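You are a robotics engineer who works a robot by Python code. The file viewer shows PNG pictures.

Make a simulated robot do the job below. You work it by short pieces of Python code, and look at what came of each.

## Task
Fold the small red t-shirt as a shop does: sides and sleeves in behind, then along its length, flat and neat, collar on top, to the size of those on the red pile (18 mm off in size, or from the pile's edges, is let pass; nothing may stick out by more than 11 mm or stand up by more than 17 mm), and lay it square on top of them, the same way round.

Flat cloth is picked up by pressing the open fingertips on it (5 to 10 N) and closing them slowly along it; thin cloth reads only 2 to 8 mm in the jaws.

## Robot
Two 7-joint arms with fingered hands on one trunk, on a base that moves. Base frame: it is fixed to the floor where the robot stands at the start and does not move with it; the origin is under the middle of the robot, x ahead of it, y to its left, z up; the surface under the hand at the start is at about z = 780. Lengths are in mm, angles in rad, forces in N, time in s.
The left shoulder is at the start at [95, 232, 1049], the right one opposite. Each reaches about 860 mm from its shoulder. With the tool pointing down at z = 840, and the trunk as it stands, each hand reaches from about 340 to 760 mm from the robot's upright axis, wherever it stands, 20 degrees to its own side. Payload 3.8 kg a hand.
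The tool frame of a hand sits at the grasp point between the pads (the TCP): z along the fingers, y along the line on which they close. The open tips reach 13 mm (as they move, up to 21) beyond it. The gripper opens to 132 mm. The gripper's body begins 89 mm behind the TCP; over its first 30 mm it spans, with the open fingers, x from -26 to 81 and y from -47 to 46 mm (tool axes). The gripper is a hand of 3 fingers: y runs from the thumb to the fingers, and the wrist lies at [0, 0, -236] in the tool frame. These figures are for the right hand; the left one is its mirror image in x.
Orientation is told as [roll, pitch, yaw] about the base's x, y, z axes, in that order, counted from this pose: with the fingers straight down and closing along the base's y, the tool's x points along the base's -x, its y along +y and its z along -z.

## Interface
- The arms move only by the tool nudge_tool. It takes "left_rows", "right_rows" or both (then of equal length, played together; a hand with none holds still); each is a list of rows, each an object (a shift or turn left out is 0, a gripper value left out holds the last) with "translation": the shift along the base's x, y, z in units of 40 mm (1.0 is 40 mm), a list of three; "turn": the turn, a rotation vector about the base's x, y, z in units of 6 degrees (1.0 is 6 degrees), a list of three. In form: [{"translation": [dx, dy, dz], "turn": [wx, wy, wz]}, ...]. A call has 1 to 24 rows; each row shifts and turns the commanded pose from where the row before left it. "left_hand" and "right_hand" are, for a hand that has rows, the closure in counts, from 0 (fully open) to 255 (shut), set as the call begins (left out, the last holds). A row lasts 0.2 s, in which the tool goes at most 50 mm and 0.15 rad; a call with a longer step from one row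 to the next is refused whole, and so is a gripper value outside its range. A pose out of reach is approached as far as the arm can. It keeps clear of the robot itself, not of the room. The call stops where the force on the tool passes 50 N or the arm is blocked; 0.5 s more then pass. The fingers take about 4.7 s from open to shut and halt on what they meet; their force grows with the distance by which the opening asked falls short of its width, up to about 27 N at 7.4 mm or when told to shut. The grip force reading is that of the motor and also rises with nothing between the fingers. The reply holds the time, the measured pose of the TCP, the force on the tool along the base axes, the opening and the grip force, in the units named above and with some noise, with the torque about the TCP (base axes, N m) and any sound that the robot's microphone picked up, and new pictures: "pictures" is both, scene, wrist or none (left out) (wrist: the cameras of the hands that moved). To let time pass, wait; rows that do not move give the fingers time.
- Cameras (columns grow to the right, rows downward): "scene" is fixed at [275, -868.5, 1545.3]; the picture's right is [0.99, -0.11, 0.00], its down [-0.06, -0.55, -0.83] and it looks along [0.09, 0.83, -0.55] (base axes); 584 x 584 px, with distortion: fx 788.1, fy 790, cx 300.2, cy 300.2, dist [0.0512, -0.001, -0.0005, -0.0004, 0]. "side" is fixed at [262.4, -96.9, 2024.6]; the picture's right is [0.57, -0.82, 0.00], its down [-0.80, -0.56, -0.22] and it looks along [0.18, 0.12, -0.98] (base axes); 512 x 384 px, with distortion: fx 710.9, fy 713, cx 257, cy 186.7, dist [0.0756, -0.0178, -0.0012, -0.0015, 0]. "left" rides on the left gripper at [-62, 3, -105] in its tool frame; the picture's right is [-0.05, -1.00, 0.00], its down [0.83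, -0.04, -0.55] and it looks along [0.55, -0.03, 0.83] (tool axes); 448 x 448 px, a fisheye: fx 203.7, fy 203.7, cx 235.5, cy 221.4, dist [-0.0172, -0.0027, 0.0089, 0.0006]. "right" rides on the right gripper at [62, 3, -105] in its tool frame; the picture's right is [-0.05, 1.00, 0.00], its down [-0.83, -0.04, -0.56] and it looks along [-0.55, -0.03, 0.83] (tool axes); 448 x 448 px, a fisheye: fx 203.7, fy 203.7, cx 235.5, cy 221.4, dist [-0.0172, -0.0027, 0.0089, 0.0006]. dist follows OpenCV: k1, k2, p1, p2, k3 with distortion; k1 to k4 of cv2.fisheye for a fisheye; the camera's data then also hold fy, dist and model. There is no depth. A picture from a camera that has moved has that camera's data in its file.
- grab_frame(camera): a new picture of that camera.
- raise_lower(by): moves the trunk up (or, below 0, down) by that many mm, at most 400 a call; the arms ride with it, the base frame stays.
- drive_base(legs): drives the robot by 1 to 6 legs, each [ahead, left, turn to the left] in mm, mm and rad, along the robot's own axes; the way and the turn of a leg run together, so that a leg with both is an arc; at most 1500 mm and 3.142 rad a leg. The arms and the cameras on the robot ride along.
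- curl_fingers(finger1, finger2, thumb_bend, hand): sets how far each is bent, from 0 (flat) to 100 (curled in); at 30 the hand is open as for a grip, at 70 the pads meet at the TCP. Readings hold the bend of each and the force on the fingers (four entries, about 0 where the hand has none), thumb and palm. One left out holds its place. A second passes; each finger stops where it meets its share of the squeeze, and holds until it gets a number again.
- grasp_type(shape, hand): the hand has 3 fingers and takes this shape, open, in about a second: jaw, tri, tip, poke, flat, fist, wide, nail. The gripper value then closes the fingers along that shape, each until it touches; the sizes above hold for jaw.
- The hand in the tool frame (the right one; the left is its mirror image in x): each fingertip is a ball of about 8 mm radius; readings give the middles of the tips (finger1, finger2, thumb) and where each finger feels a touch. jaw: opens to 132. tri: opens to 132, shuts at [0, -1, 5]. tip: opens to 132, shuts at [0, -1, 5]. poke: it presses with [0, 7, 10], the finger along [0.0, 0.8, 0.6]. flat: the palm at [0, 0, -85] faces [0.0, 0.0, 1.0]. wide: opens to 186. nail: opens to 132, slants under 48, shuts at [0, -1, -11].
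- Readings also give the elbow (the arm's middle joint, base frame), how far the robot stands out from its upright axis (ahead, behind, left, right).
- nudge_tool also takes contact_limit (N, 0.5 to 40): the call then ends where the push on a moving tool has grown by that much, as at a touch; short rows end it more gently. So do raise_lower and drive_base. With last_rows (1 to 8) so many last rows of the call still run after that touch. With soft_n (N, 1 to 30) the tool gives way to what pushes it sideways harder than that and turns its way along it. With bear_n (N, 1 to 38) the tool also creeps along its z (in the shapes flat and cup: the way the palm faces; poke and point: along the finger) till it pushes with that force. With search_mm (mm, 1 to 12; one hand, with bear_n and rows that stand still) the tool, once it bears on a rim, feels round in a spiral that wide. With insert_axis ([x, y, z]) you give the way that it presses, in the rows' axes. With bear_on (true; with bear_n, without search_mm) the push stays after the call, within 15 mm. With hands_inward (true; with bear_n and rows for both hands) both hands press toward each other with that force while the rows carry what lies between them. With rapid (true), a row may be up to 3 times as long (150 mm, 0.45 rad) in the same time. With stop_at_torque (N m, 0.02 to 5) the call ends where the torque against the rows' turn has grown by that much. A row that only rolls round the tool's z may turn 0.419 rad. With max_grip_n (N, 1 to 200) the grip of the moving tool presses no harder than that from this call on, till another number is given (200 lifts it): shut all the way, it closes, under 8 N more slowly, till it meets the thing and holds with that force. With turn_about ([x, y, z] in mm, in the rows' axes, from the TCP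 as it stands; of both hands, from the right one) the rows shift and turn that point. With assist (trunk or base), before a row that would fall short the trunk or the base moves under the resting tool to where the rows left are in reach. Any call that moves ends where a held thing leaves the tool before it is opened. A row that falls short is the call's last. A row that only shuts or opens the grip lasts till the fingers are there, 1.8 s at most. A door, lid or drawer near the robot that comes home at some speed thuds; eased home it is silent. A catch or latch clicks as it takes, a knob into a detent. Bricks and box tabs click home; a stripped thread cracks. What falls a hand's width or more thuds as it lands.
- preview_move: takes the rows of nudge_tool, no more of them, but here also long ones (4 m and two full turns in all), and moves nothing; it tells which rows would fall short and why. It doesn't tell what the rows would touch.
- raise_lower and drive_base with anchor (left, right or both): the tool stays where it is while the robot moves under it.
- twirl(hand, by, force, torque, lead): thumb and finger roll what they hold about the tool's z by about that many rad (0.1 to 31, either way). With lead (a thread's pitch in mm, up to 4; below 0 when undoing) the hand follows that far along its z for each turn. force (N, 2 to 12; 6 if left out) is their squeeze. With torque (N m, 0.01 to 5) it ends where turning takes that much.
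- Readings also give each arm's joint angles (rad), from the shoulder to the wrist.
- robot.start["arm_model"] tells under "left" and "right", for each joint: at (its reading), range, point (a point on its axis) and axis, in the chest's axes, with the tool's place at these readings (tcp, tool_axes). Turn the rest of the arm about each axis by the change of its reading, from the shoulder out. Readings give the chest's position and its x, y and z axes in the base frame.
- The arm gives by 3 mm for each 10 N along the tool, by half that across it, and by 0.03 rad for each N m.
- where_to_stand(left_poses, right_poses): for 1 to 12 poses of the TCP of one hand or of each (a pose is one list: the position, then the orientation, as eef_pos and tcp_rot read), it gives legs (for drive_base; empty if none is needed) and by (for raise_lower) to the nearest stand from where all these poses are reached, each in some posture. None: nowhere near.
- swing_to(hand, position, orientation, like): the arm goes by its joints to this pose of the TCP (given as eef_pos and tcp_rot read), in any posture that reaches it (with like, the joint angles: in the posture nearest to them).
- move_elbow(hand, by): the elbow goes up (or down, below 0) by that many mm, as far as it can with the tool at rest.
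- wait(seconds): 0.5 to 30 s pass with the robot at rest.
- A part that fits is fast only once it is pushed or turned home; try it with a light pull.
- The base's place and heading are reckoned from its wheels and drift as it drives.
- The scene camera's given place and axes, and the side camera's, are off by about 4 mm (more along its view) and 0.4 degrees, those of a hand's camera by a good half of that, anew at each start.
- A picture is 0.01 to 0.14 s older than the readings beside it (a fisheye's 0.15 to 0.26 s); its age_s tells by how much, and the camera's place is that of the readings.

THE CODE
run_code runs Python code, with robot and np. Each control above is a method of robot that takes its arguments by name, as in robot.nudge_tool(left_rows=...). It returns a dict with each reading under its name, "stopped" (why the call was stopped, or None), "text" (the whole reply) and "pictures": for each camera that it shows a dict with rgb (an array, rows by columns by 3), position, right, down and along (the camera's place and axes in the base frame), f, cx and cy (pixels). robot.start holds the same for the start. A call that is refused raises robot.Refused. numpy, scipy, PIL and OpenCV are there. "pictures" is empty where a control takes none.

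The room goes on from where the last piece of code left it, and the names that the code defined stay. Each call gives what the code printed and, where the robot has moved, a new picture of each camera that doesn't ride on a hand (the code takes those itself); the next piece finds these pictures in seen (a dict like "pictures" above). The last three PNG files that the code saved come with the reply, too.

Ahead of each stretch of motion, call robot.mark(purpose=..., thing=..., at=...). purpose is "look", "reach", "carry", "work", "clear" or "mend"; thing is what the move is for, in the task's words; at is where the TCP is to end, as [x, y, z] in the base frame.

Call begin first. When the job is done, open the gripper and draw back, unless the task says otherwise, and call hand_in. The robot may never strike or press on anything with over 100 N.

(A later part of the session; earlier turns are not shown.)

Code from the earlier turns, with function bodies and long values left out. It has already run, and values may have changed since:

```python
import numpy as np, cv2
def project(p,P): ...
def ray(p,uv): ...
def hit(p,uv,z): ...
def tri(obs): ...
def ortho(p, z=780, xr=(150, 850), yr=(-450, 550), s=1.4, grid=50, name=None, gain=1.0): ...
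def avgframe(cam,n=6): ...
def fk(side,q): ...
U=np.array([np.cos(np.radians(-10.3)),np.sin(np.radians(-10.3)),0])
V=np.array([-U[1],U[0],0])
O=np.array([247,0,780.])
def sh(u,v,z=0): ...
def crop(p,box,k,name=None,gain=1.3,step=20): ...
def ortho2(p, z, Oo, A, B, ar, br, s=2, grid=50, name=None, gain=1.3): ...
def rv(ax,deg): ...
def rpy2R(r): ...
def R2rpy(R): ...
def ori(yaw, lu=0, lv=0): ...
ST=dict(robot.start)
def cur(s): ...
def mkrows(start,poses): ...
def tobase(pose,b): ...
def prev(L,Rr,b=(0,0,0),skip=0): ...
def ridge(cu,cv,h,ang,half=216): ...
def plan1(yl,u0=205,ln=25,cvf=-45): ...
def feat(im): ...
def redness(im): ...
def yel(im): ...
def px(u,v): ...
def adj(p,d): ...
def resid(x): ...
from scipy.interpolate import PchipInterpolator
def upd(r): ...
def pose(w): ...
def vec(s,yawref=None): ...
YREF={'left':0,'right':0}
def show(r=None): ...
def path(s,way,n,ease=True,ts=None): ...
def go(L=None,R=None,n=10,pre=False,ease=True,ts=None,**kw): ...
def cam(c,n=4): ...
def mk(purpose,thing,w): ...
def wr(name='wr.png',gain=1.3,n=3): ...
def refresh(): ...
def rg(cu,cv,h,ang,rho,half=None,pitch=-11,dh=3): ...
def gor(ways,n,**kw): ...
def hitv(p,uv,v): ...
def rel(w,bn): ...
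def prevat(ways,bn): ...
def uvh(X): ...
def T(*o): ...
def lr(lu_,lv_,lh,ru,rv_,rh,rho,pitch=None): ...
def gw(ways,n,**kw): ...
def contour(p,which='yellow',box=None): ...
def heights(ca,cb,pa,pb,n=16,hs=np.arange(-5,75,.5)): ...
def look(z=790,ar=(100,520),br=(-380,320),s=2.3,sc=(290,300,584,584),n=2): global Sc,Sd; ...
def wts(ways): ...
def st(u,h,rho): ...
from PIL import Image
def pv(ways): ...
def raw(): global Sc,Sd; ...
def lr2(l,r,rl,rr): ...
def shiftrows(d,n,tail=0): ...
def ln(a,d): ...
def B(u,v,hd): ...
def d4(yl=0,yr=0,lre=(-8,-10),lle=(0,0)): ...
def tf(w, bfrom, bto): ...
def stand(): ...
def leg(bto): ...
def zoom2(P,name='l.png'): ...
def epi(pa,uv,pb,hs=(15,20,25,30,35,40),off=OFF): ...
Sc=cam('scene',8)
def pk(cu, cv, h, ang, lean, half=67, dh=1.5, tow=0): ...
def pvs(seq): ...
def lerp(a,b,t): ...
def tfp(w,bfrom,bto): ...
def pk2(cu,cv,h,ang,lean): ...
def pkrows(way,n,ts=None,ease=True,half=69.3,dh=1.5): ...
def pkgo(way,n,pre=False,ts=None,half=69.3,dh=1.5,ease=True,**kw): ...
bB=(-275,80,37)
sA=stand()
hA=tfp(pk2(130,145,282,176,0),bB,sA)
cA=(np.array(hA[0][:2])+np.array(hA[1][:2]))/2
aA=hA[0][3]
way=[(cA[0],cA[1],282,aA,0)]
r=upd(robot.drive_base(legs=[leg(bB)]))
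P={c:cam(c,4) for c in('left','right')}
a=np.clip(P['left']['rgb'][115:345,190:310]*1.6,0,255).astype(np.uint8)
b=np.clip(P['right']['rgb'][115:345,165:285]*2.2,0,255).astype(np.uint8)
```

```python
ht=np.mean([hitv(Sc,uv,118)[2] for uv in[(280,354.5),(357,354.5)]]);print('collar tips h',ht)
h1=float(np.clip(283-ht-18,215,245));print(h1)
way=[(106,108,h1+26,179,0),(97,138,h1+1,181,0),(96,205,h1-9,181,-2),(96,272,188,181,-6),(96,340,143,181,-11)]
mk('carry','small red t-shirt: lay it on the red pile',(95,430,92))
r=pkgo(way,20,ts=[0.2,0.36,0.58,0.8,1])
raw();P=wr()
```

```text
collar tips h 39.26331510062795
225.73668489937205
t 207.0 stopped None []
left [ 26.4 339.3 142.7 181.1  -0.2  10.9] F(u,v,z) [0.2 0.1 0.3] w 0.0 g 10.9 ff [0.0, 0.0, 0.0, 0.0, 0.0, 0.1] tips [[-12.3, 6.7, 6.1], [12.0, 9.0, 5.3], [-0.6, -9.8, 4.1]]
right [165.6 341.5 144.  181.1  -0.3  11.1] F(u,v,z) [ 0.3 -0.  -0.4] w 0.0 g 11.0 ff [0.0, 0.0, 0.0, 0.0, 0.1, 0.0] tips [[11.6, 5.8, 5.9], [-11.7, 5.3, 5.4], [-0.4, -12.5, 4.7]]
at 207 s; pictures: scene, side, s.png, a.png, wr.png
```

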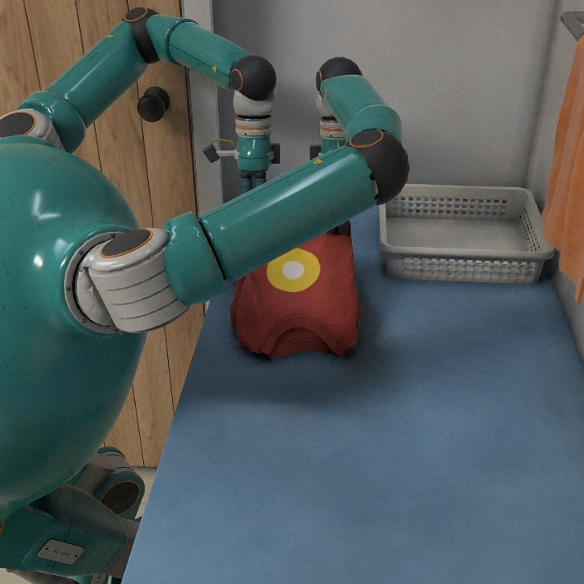

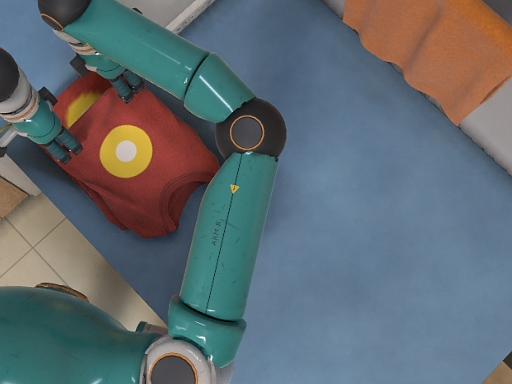

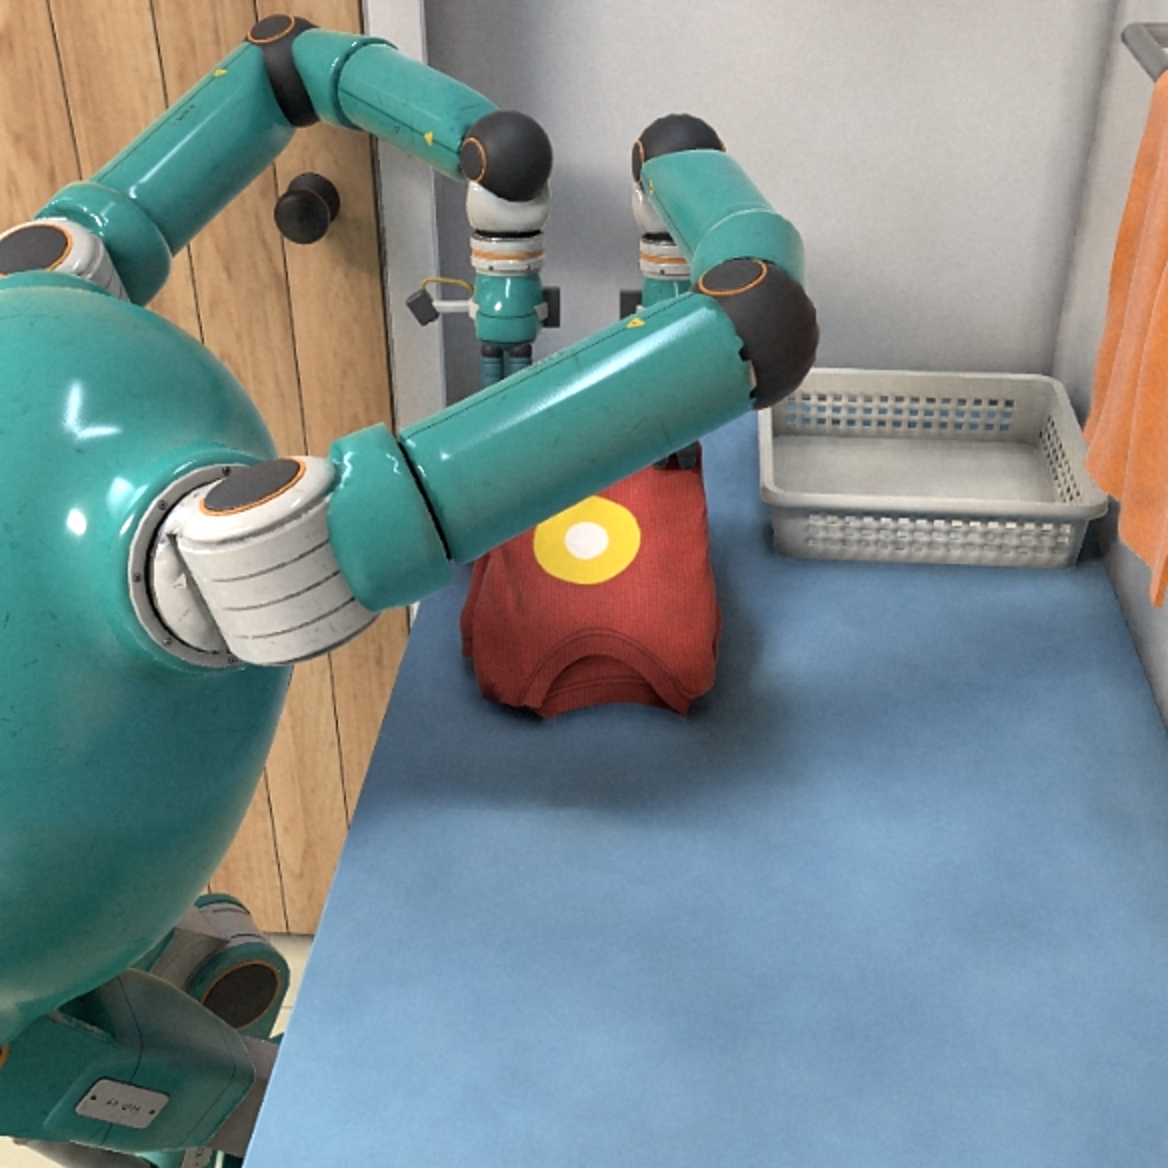

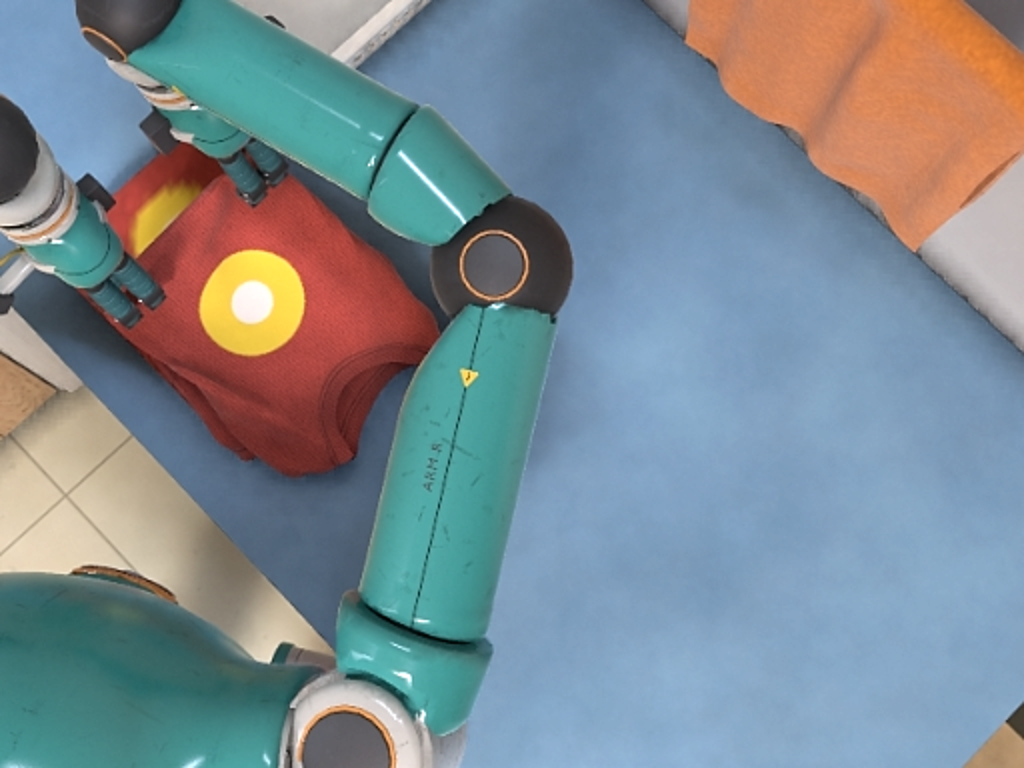

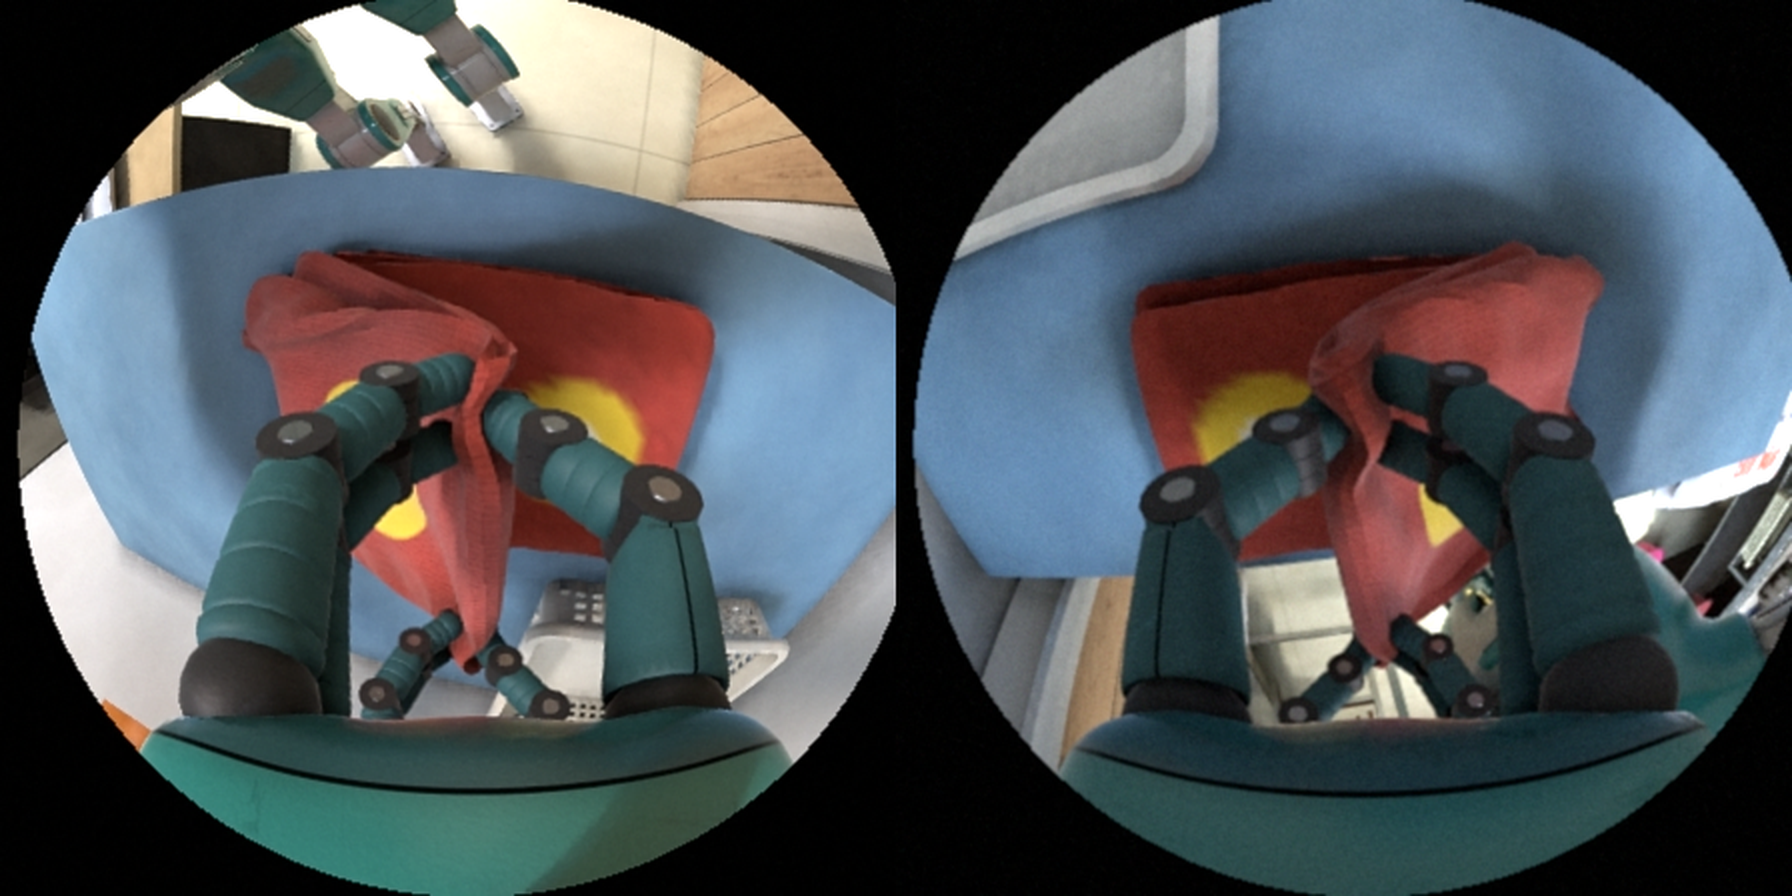

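```python
way=[(95.5,385,112,181,-13),(95,425,90,181,-14)]
r=pkgo(way,10)
look(z=832,ar=(-50,250),br=(160,500),s=3.6,sc=(205,190,385,360),n=3);P=wr()
print(ST['left_elbow'],uvh(np.array(ST['left_elbow'])))
```

```text
t 208.8 stopped stopped in row 6 (left hand): the arm was blocked; the commanded pose is now the measured one []
left [ 27.4 367.8 121.2 180.9  -0.1  12.4] F(u,v,z) [0.3 0.2 0.3] w 0.0 g 10.7 ff [0.1, 0.0, 0.0, 0.0, 0.1, 0.0] tips [[-12.3, 6.7, 6.1], [12.0, 9.0, 5.3], [-0.6, -9.8, 4.1]]
right [165.3 370.6 123.  180.9  -0.2  12.4] F(u,v,z) [ 0.2  0.5 -0.4] w 0.0 g 10.6 ff [0.0, 0.0, 0.0, 0.0, 0.0, 0.1] tips [[11.6, 5.8, 5.9], [-11.7, 5.3, 5.4], [-0.4, -12.5, 4.7]]
[152.0, 633.0, 1145.1] [-206.7  605.8  365.1]
at 209 s; pictures: scene, side, a.png, s.png, wr.png
```

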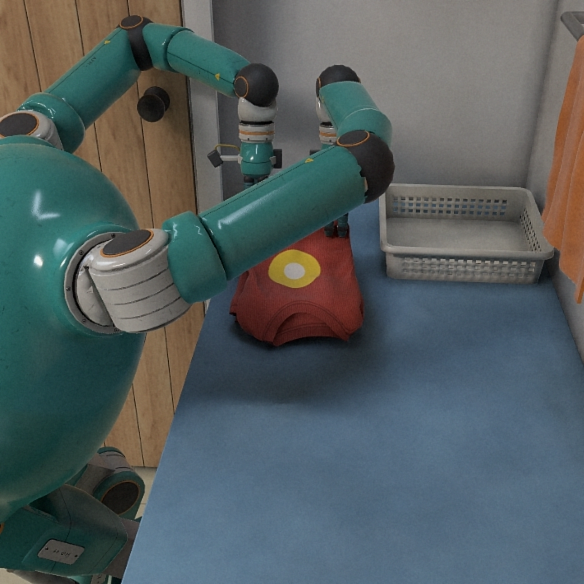

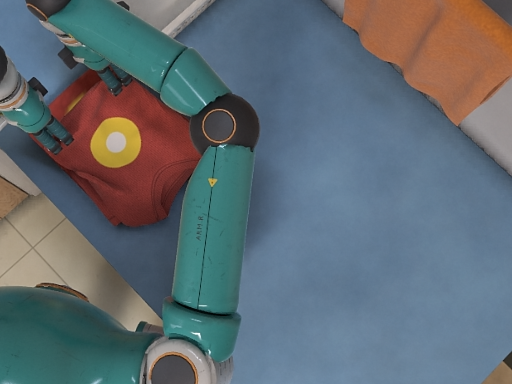

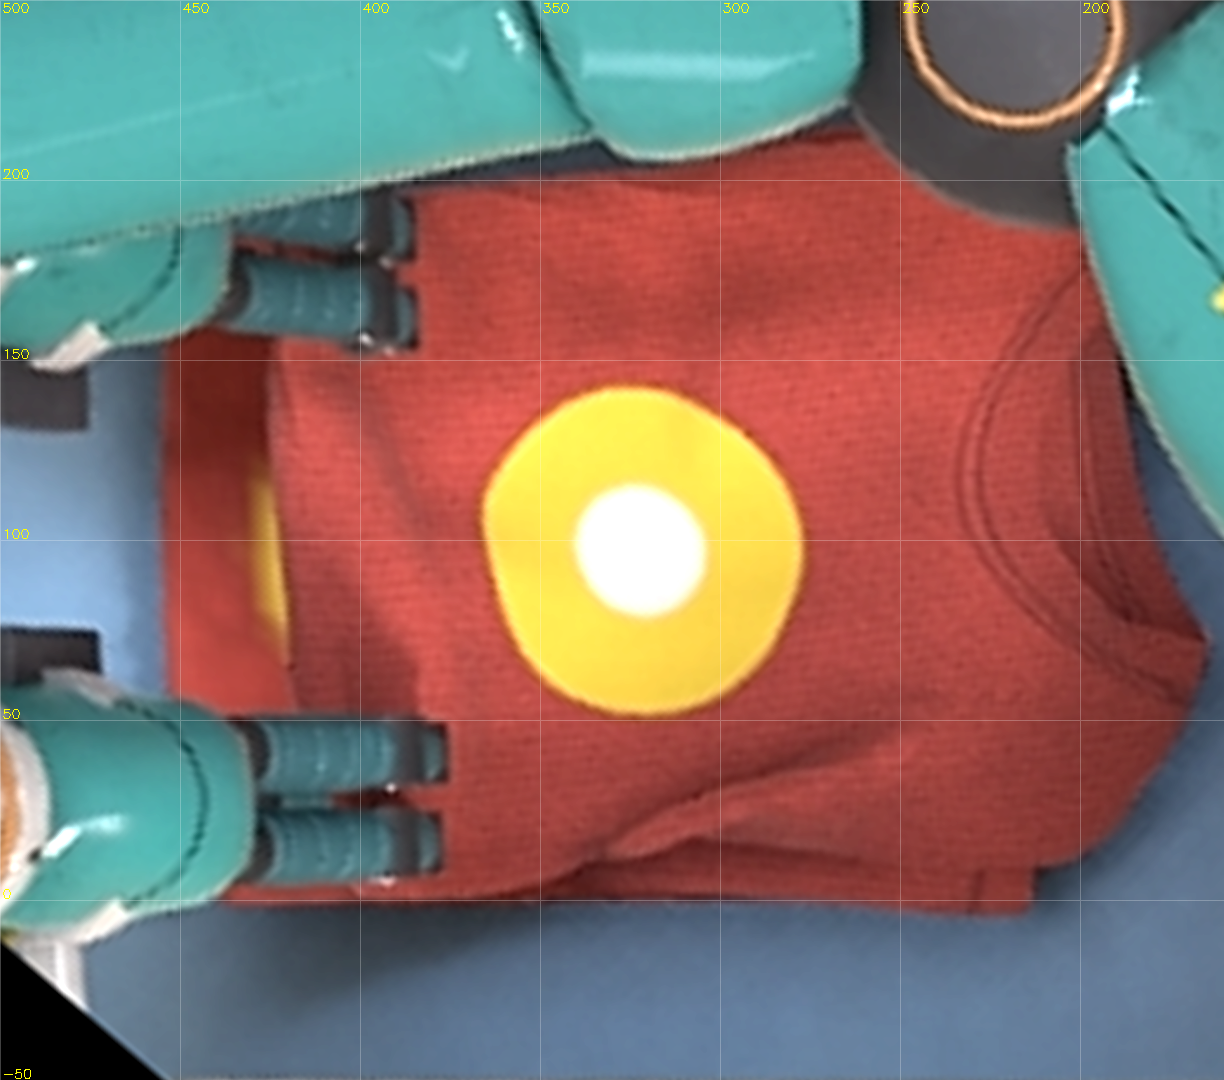

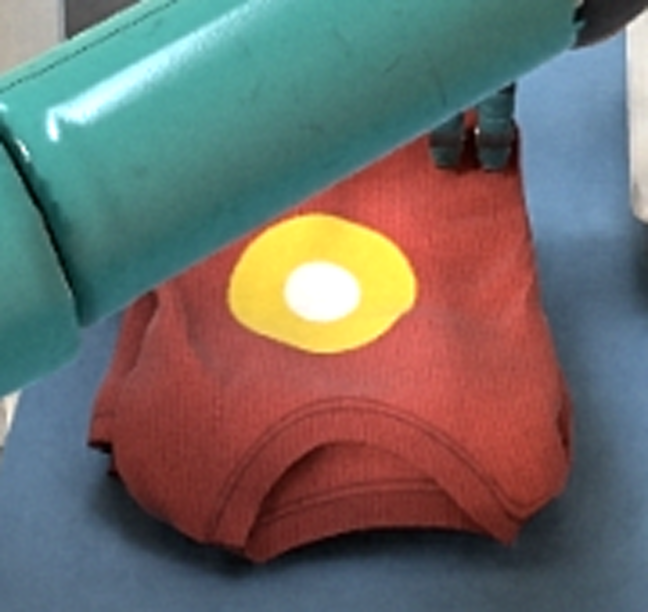

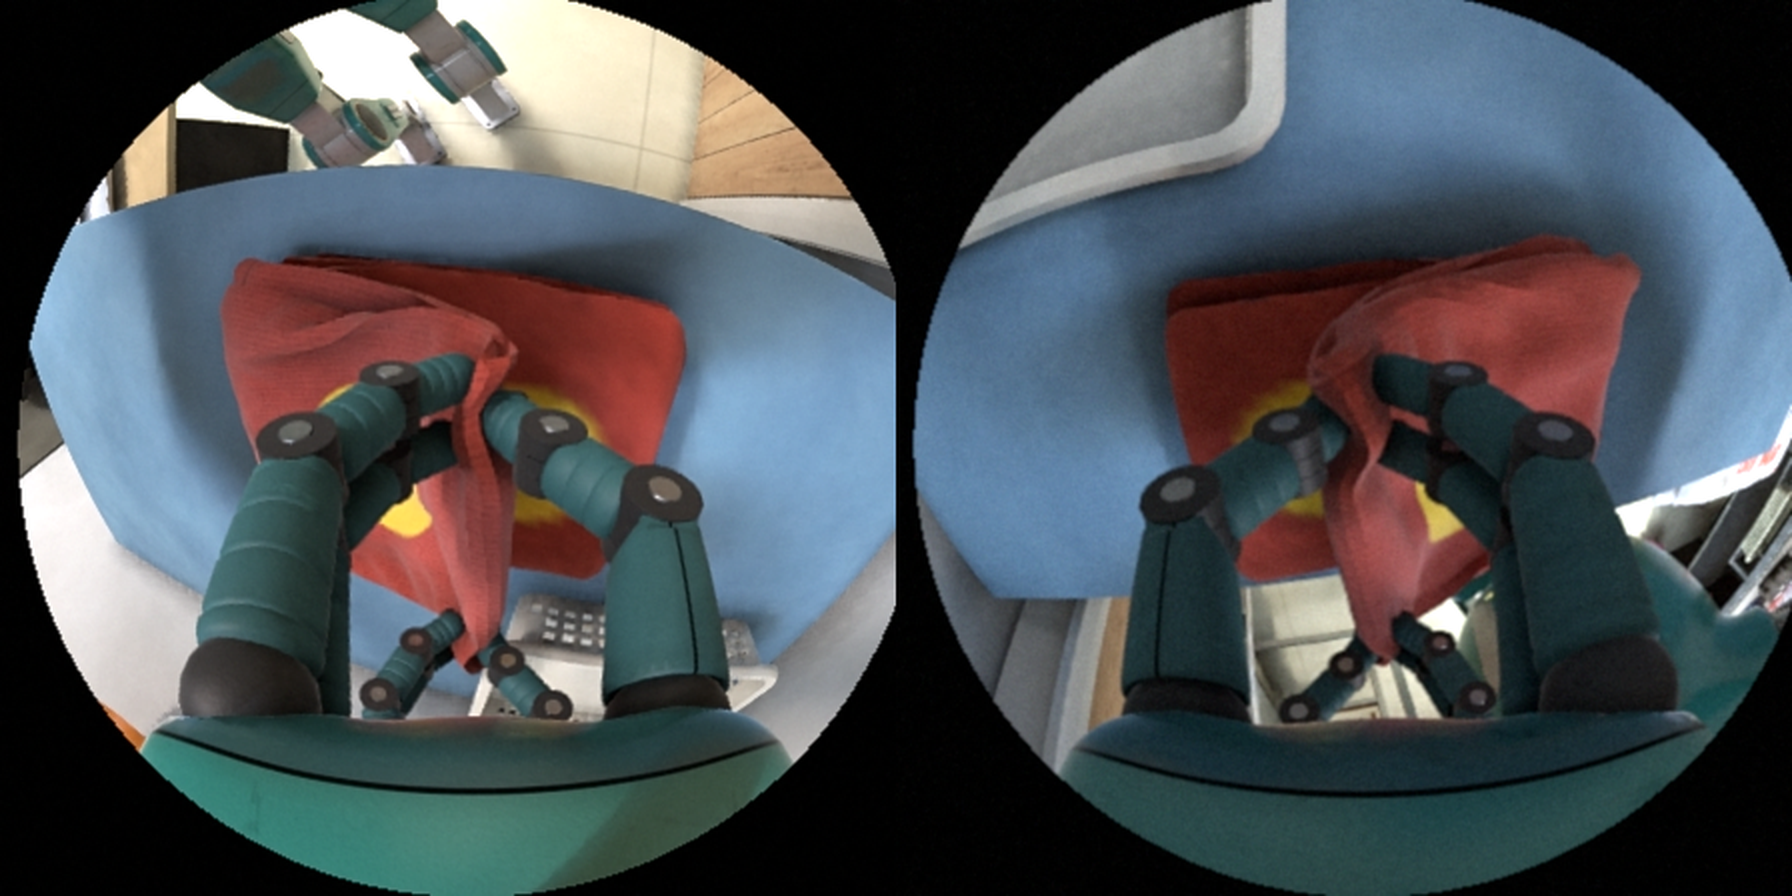

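```python
print(r['text'][:600])
def pk3(cu,cv,h,ang,ll,lr_,half=69.3,dh=1.5): return (pk(cu,cv,h,ang,ll,half,dh)[0],pk(cu,cv,h,ang,lr_,half,dh)[1])
now=(tuple(vec('left')),tuple(vec('right')));sB=stand()
for bC in [(-272,25,53),(-268,15,50)]:
    seq=[(now,lerp(sB,bC,t)) for t in(0.5,1)]+[(pk3(95,410,100,181,-28,0),bC),(pk3(95,446,85,181,-35,5),bC),(pk3(95,500,80,181,0,5),bC)]
    print(bC);pvs(seq)
P={c:cam(c,4) for c in('left','right')}
ortho2(P['left'],828,O,U,V,(-50,130),(160,470),s=4,name='a.png',gain=1.6)
ortho2(P['right'],828,O,U,V,(70,250),(160,470),s=4,name='s.png',gain=2.0)
```

```text
time_s: 208.8
left_eef_pos: [339.7, 357.0, 901.2]
left_tcp_rot: [0.216, -0.002, 2.978]
left_contact_force: [0.3, 0.1, 0.3]
left_torque: [-0.01, 0.03, -0.02]
left_width: 0.0
left_grasp_force: 10.7
left_shape: jaw
left_bend: [70.0, 69.0, 69.0]
left_finger forces: [0.1, 0.0, 0.0, 0.0, 0.1, 0.0]
left_fingertips: [[-12.3, 6.7, 6.1], [12.0, 9.0, 5.3], [-0.6, -9.8, 4.1]]
left_joint angles: [2.288, 1.112, -1.449, 2.011, -1.11, 1.347, 2.332]
left_elbow: [152.0, 633.0, 1145.1]
right_eef_pos: [475.9, 335.1, 903.0]
right_tcp_rot: [0.217, 0.001, 2.977]
right_contact_force: [0.3, 0.5, -0.4]
right_torque: [-
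(-272, 25, 53)
['every row is in reach']
(-268, 15, 50)
['every row is in reach']
at 209 s; pictures: scene, side, a.png, s.png
```

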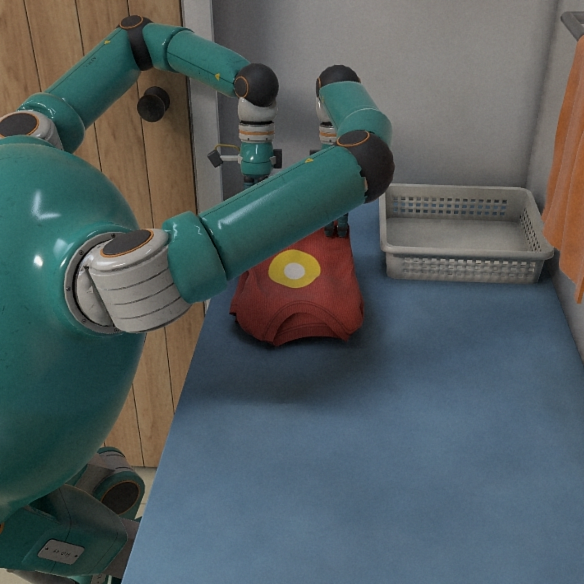

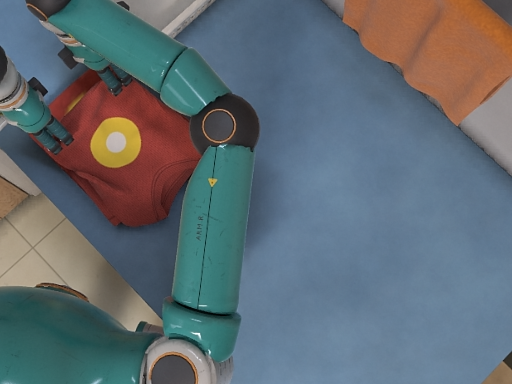

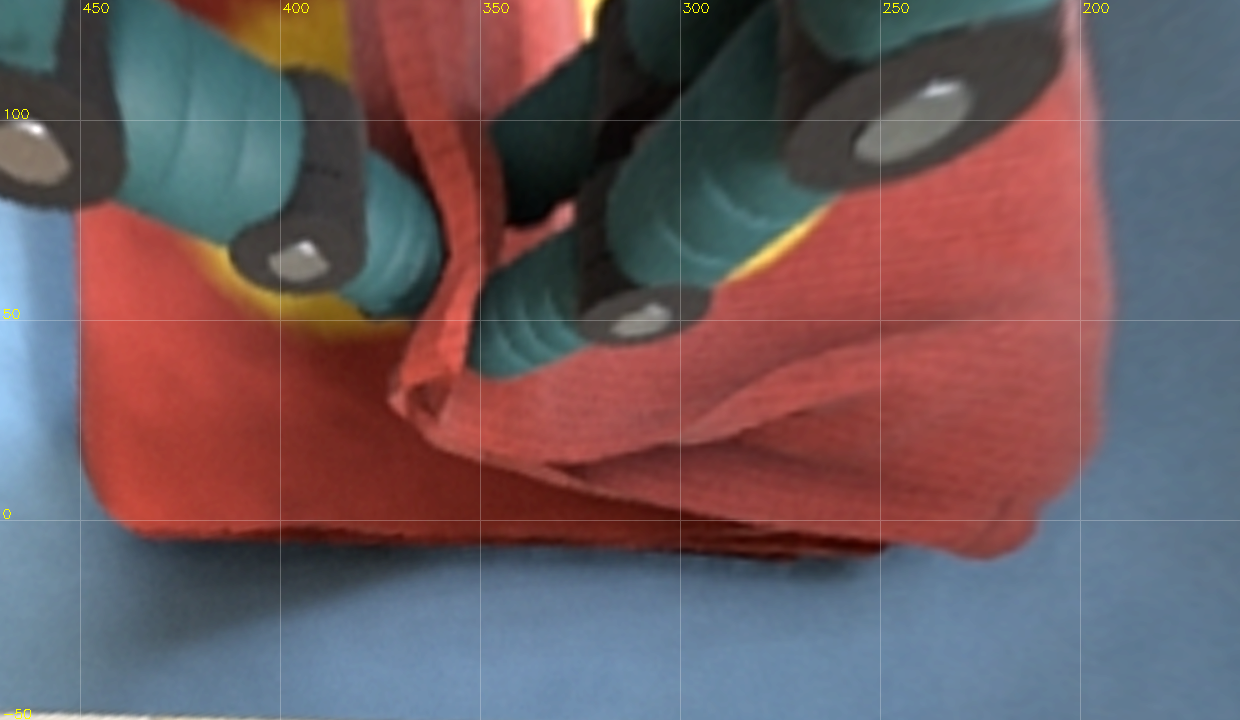

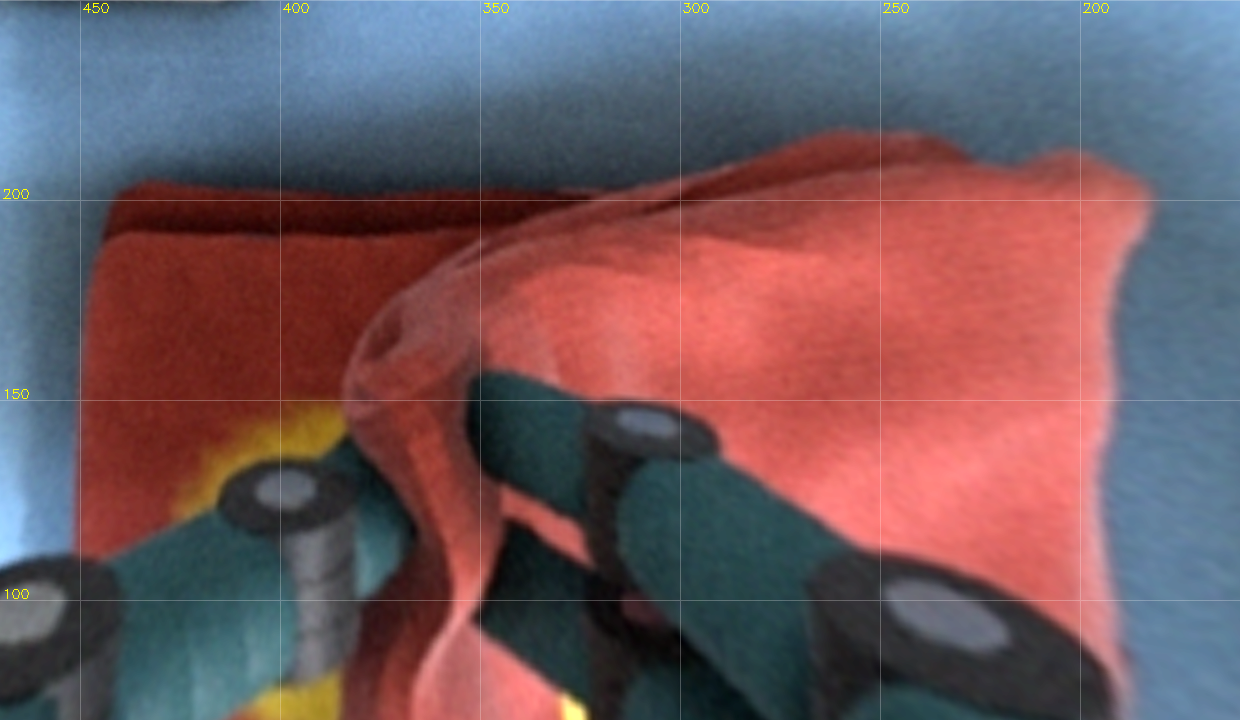

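```python
bC=(-272,25,52)
mk('mend','small red t-shirt: step so the left elbow clears the door',tuple((vec('left')+vec('right'))/2))
r=upd(robot.drive_base(legs=[leg(bC)],anchor='both'));show(r)
print(stand(),'elbow',uvh(np.array(ST['left_elbow'])),uvh(np.array(ST['right_elbow'])))
raw();P=wr()
```

```text
t 212.1 stopped None []
left [ 29.8 366.3 121.4 180.5  -0.1  12.5] F(u,v,z) [0.  0.  0.1] w 0.0 g 10.9 ff [0.0, 0.0, 0.1, 0.0, 0.0, 0.1] tips [[-12.3, 6.7, 6.1], [12.0, 9.0, 5.3], [-0.6, -9.8, 4.1]]
right [168.1 367.8 122.9 180.5  -0.2  12.4] F(u,v,z) [ 0.2  0.5 -0.4] w 0.0 g 10.8 ff [0.1, 0.1, 0.1, 0.1, 0.0, 0.1] tips [[11.6, 5.8, 5.9], [-11.7, 5.3, 5.4], [-0.4, -12.5, 4.7]]
(np.float64(-270.8), np.float64(22.2), np.float64(51.89673592649777)) elbow [-251.8  519.1  351.9] [233.7 127.9 339.9]
at 212 s; pictures: scene, side, s.png, a.png, wr.png
```

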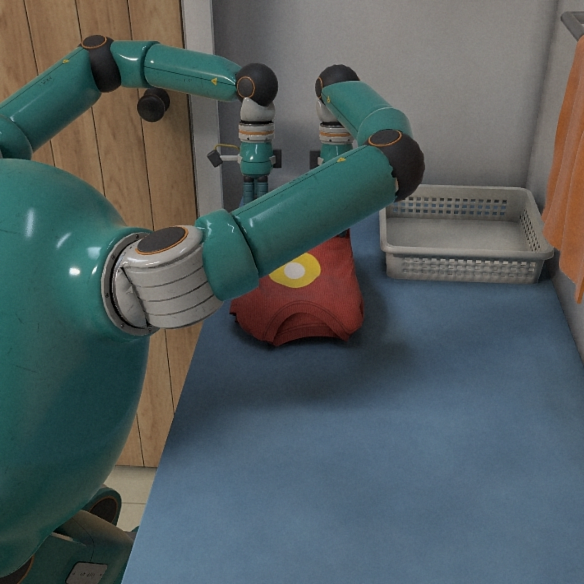

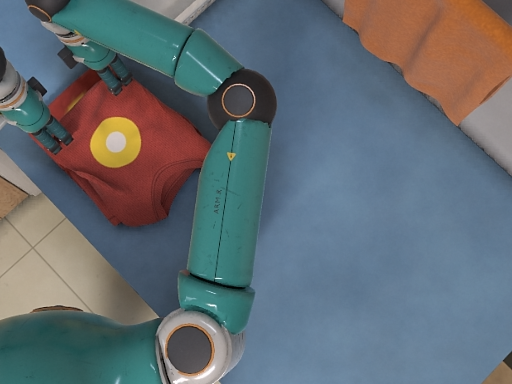

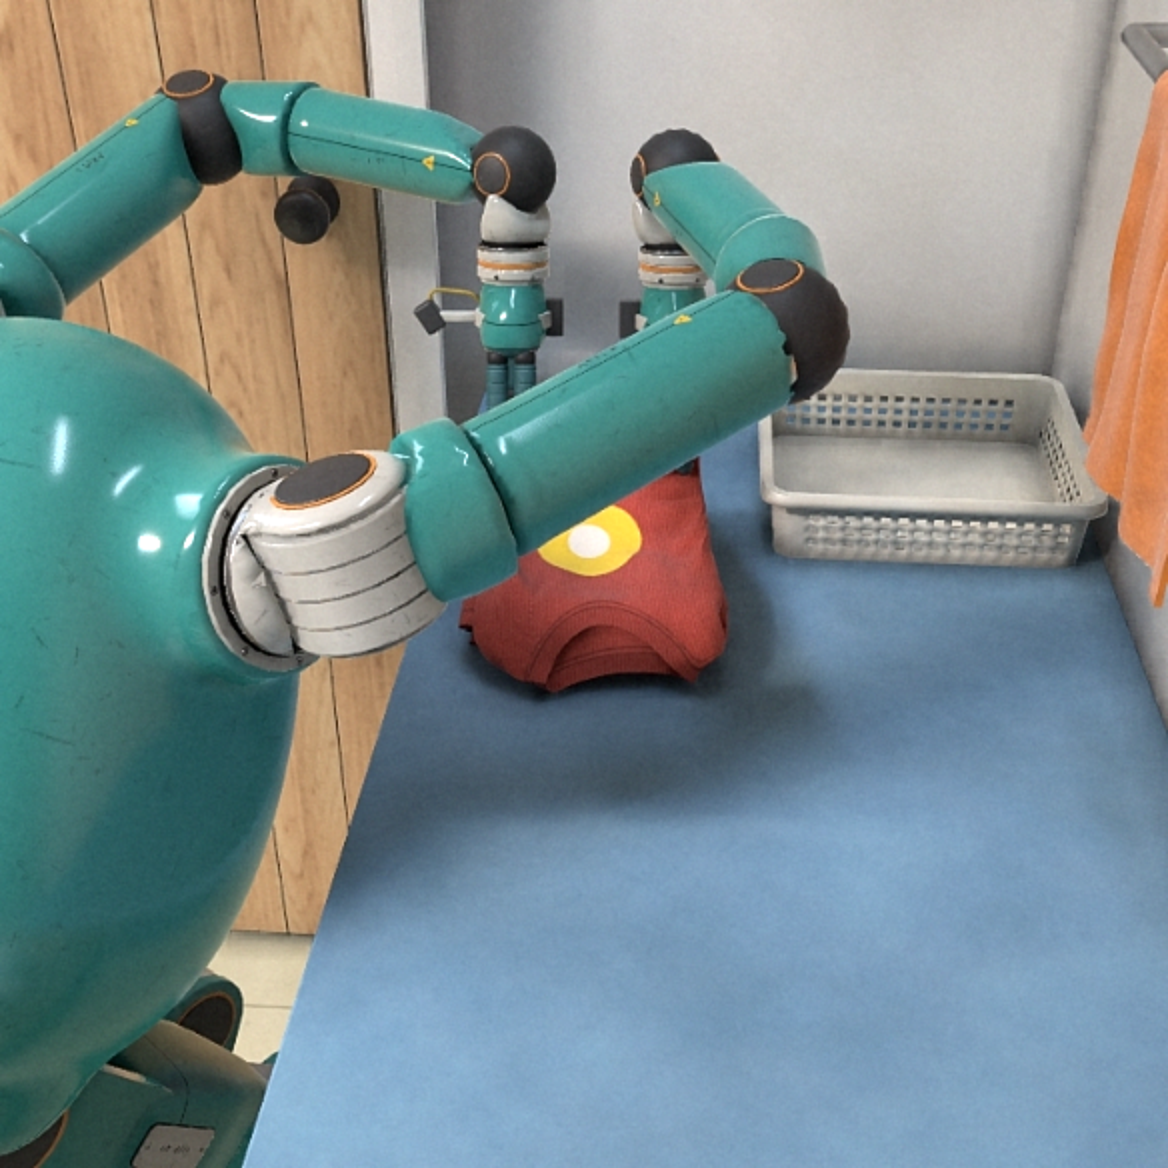

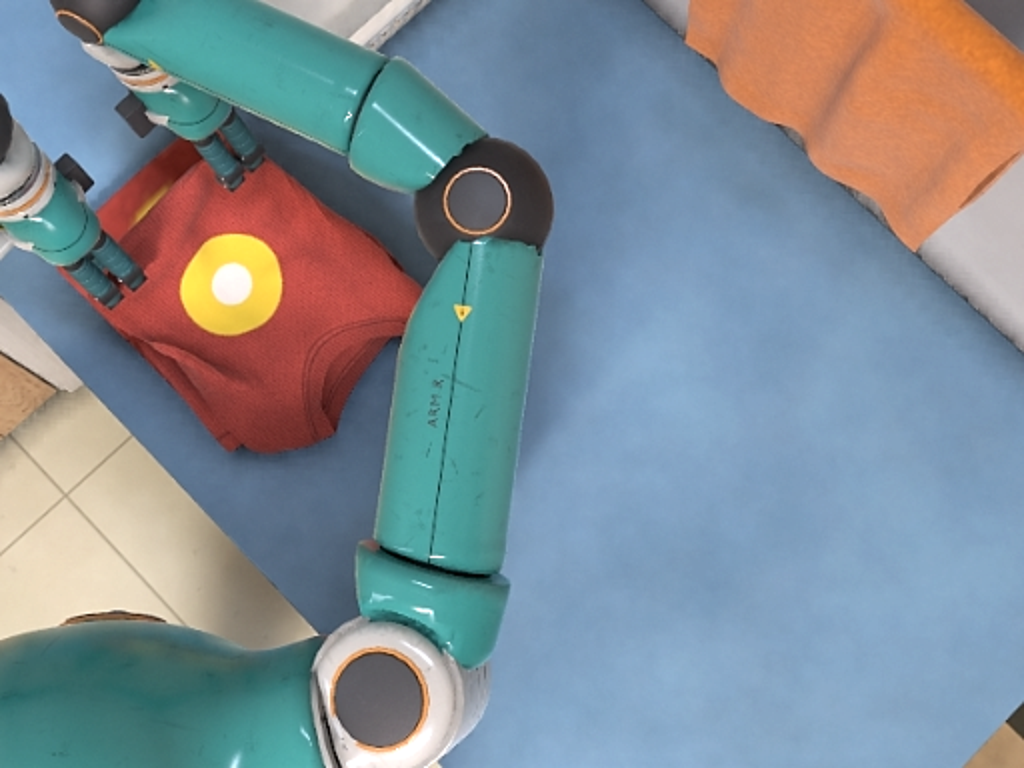

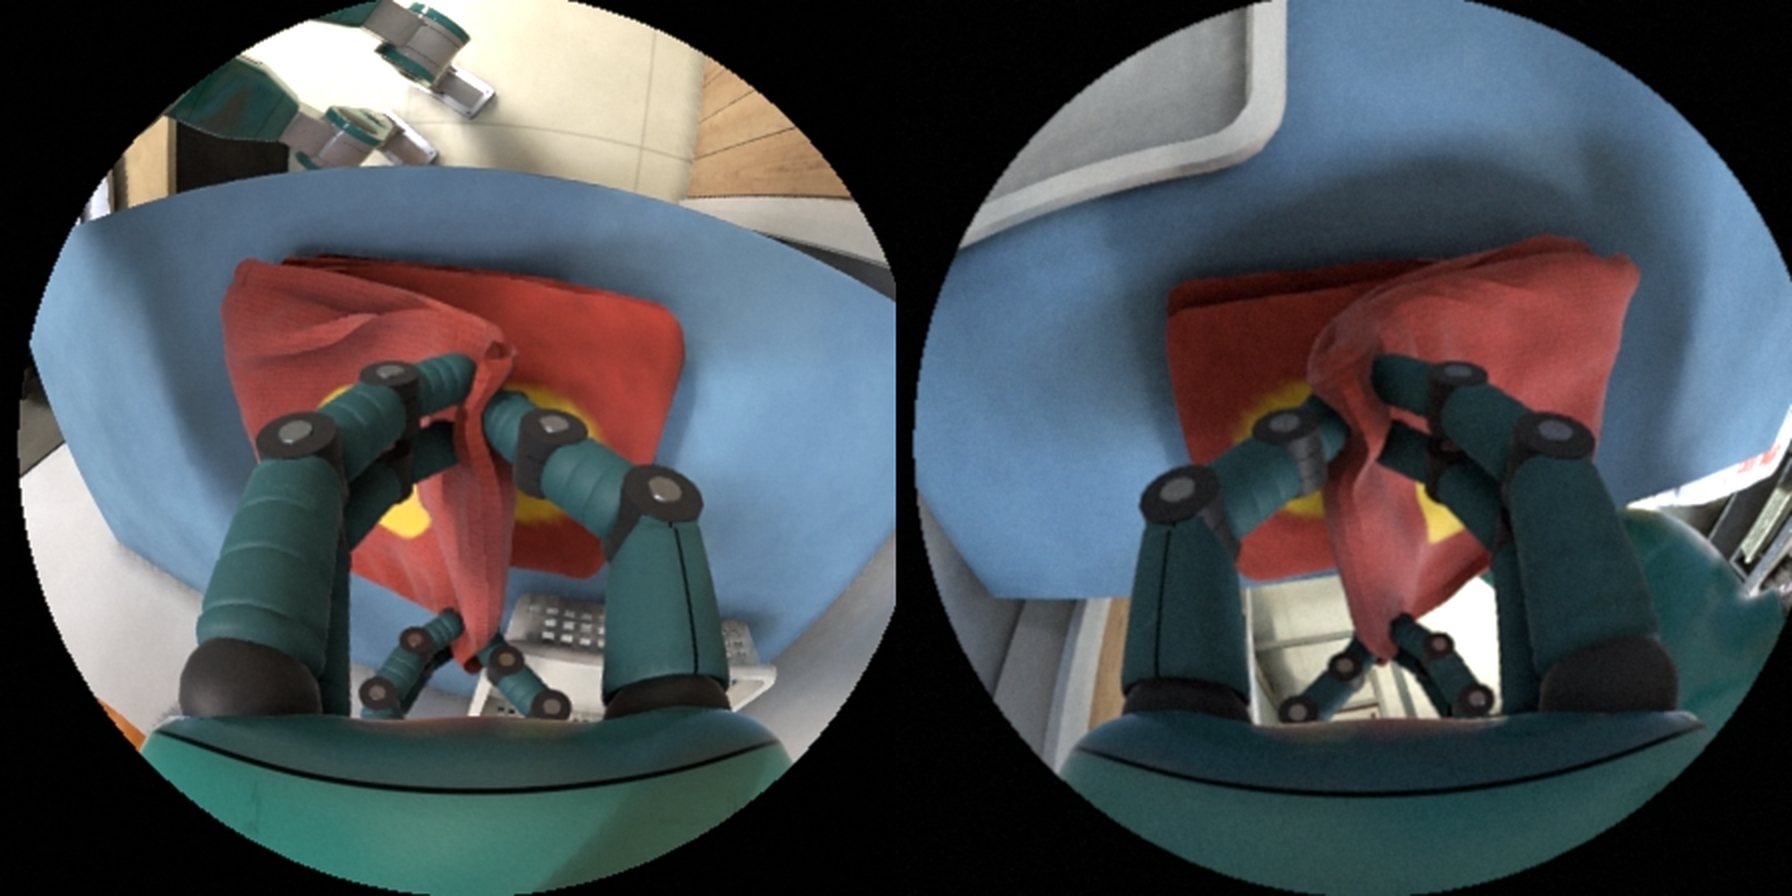

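```python
print('knob',[hitv(Sc,(150,107),v).round() for v in(580,600,620)])
w=[pk3(97,398,103,178.5,-20,-10),pk3(96,428,88,177.5,-23,-8)]
mk('carry','small red t-shirt: lay it on the red pile',(96,440,85))
r=gw(w,9)
print('elbow',uvh(np.array(ST['left_elbow'])))
look(z=836,ar=(-50,250),br=(160,500),s=3.6,sc=(205,190,385,360),n=3);P=wr()
```

```text
knob [array([-195.,  580.,  254.]), array([-200.,  600.,  247.]), array([-205.,  620.,  240.])]
t 214.4 stopped None []
left [ 26.8 430.5  87.8 177.8   0.8  22.8] F(u,v,z) [ 0.  -0.1  0.2] w 0.0 g 11.2 ff [0.0, 0.0, 0.0, 0.0, 0.0, 0.0] tips [[-12.3, 6.7, 6.1], [12.0, 9.0, 5.3], [-0.6, -9.8, 4.1]]
right [165.2 424.8  89.8 177.6   0.2   8. ] F(u,v,z) [ 0.2  0.3 -0.1] w 0.0 g 10.7 ff [0.0, 0.0, 0.0, 0.0, 0.0, 0.0] tips [[11.6, 5.8, 5.9], [-11.7, 5.3, 5.4], [-0.4, -12.5, 4.7]]
elbow [-268.5  537.4  307.1]
at 214 s; pictures: scene, side, a.png, s.png, wr.png
```

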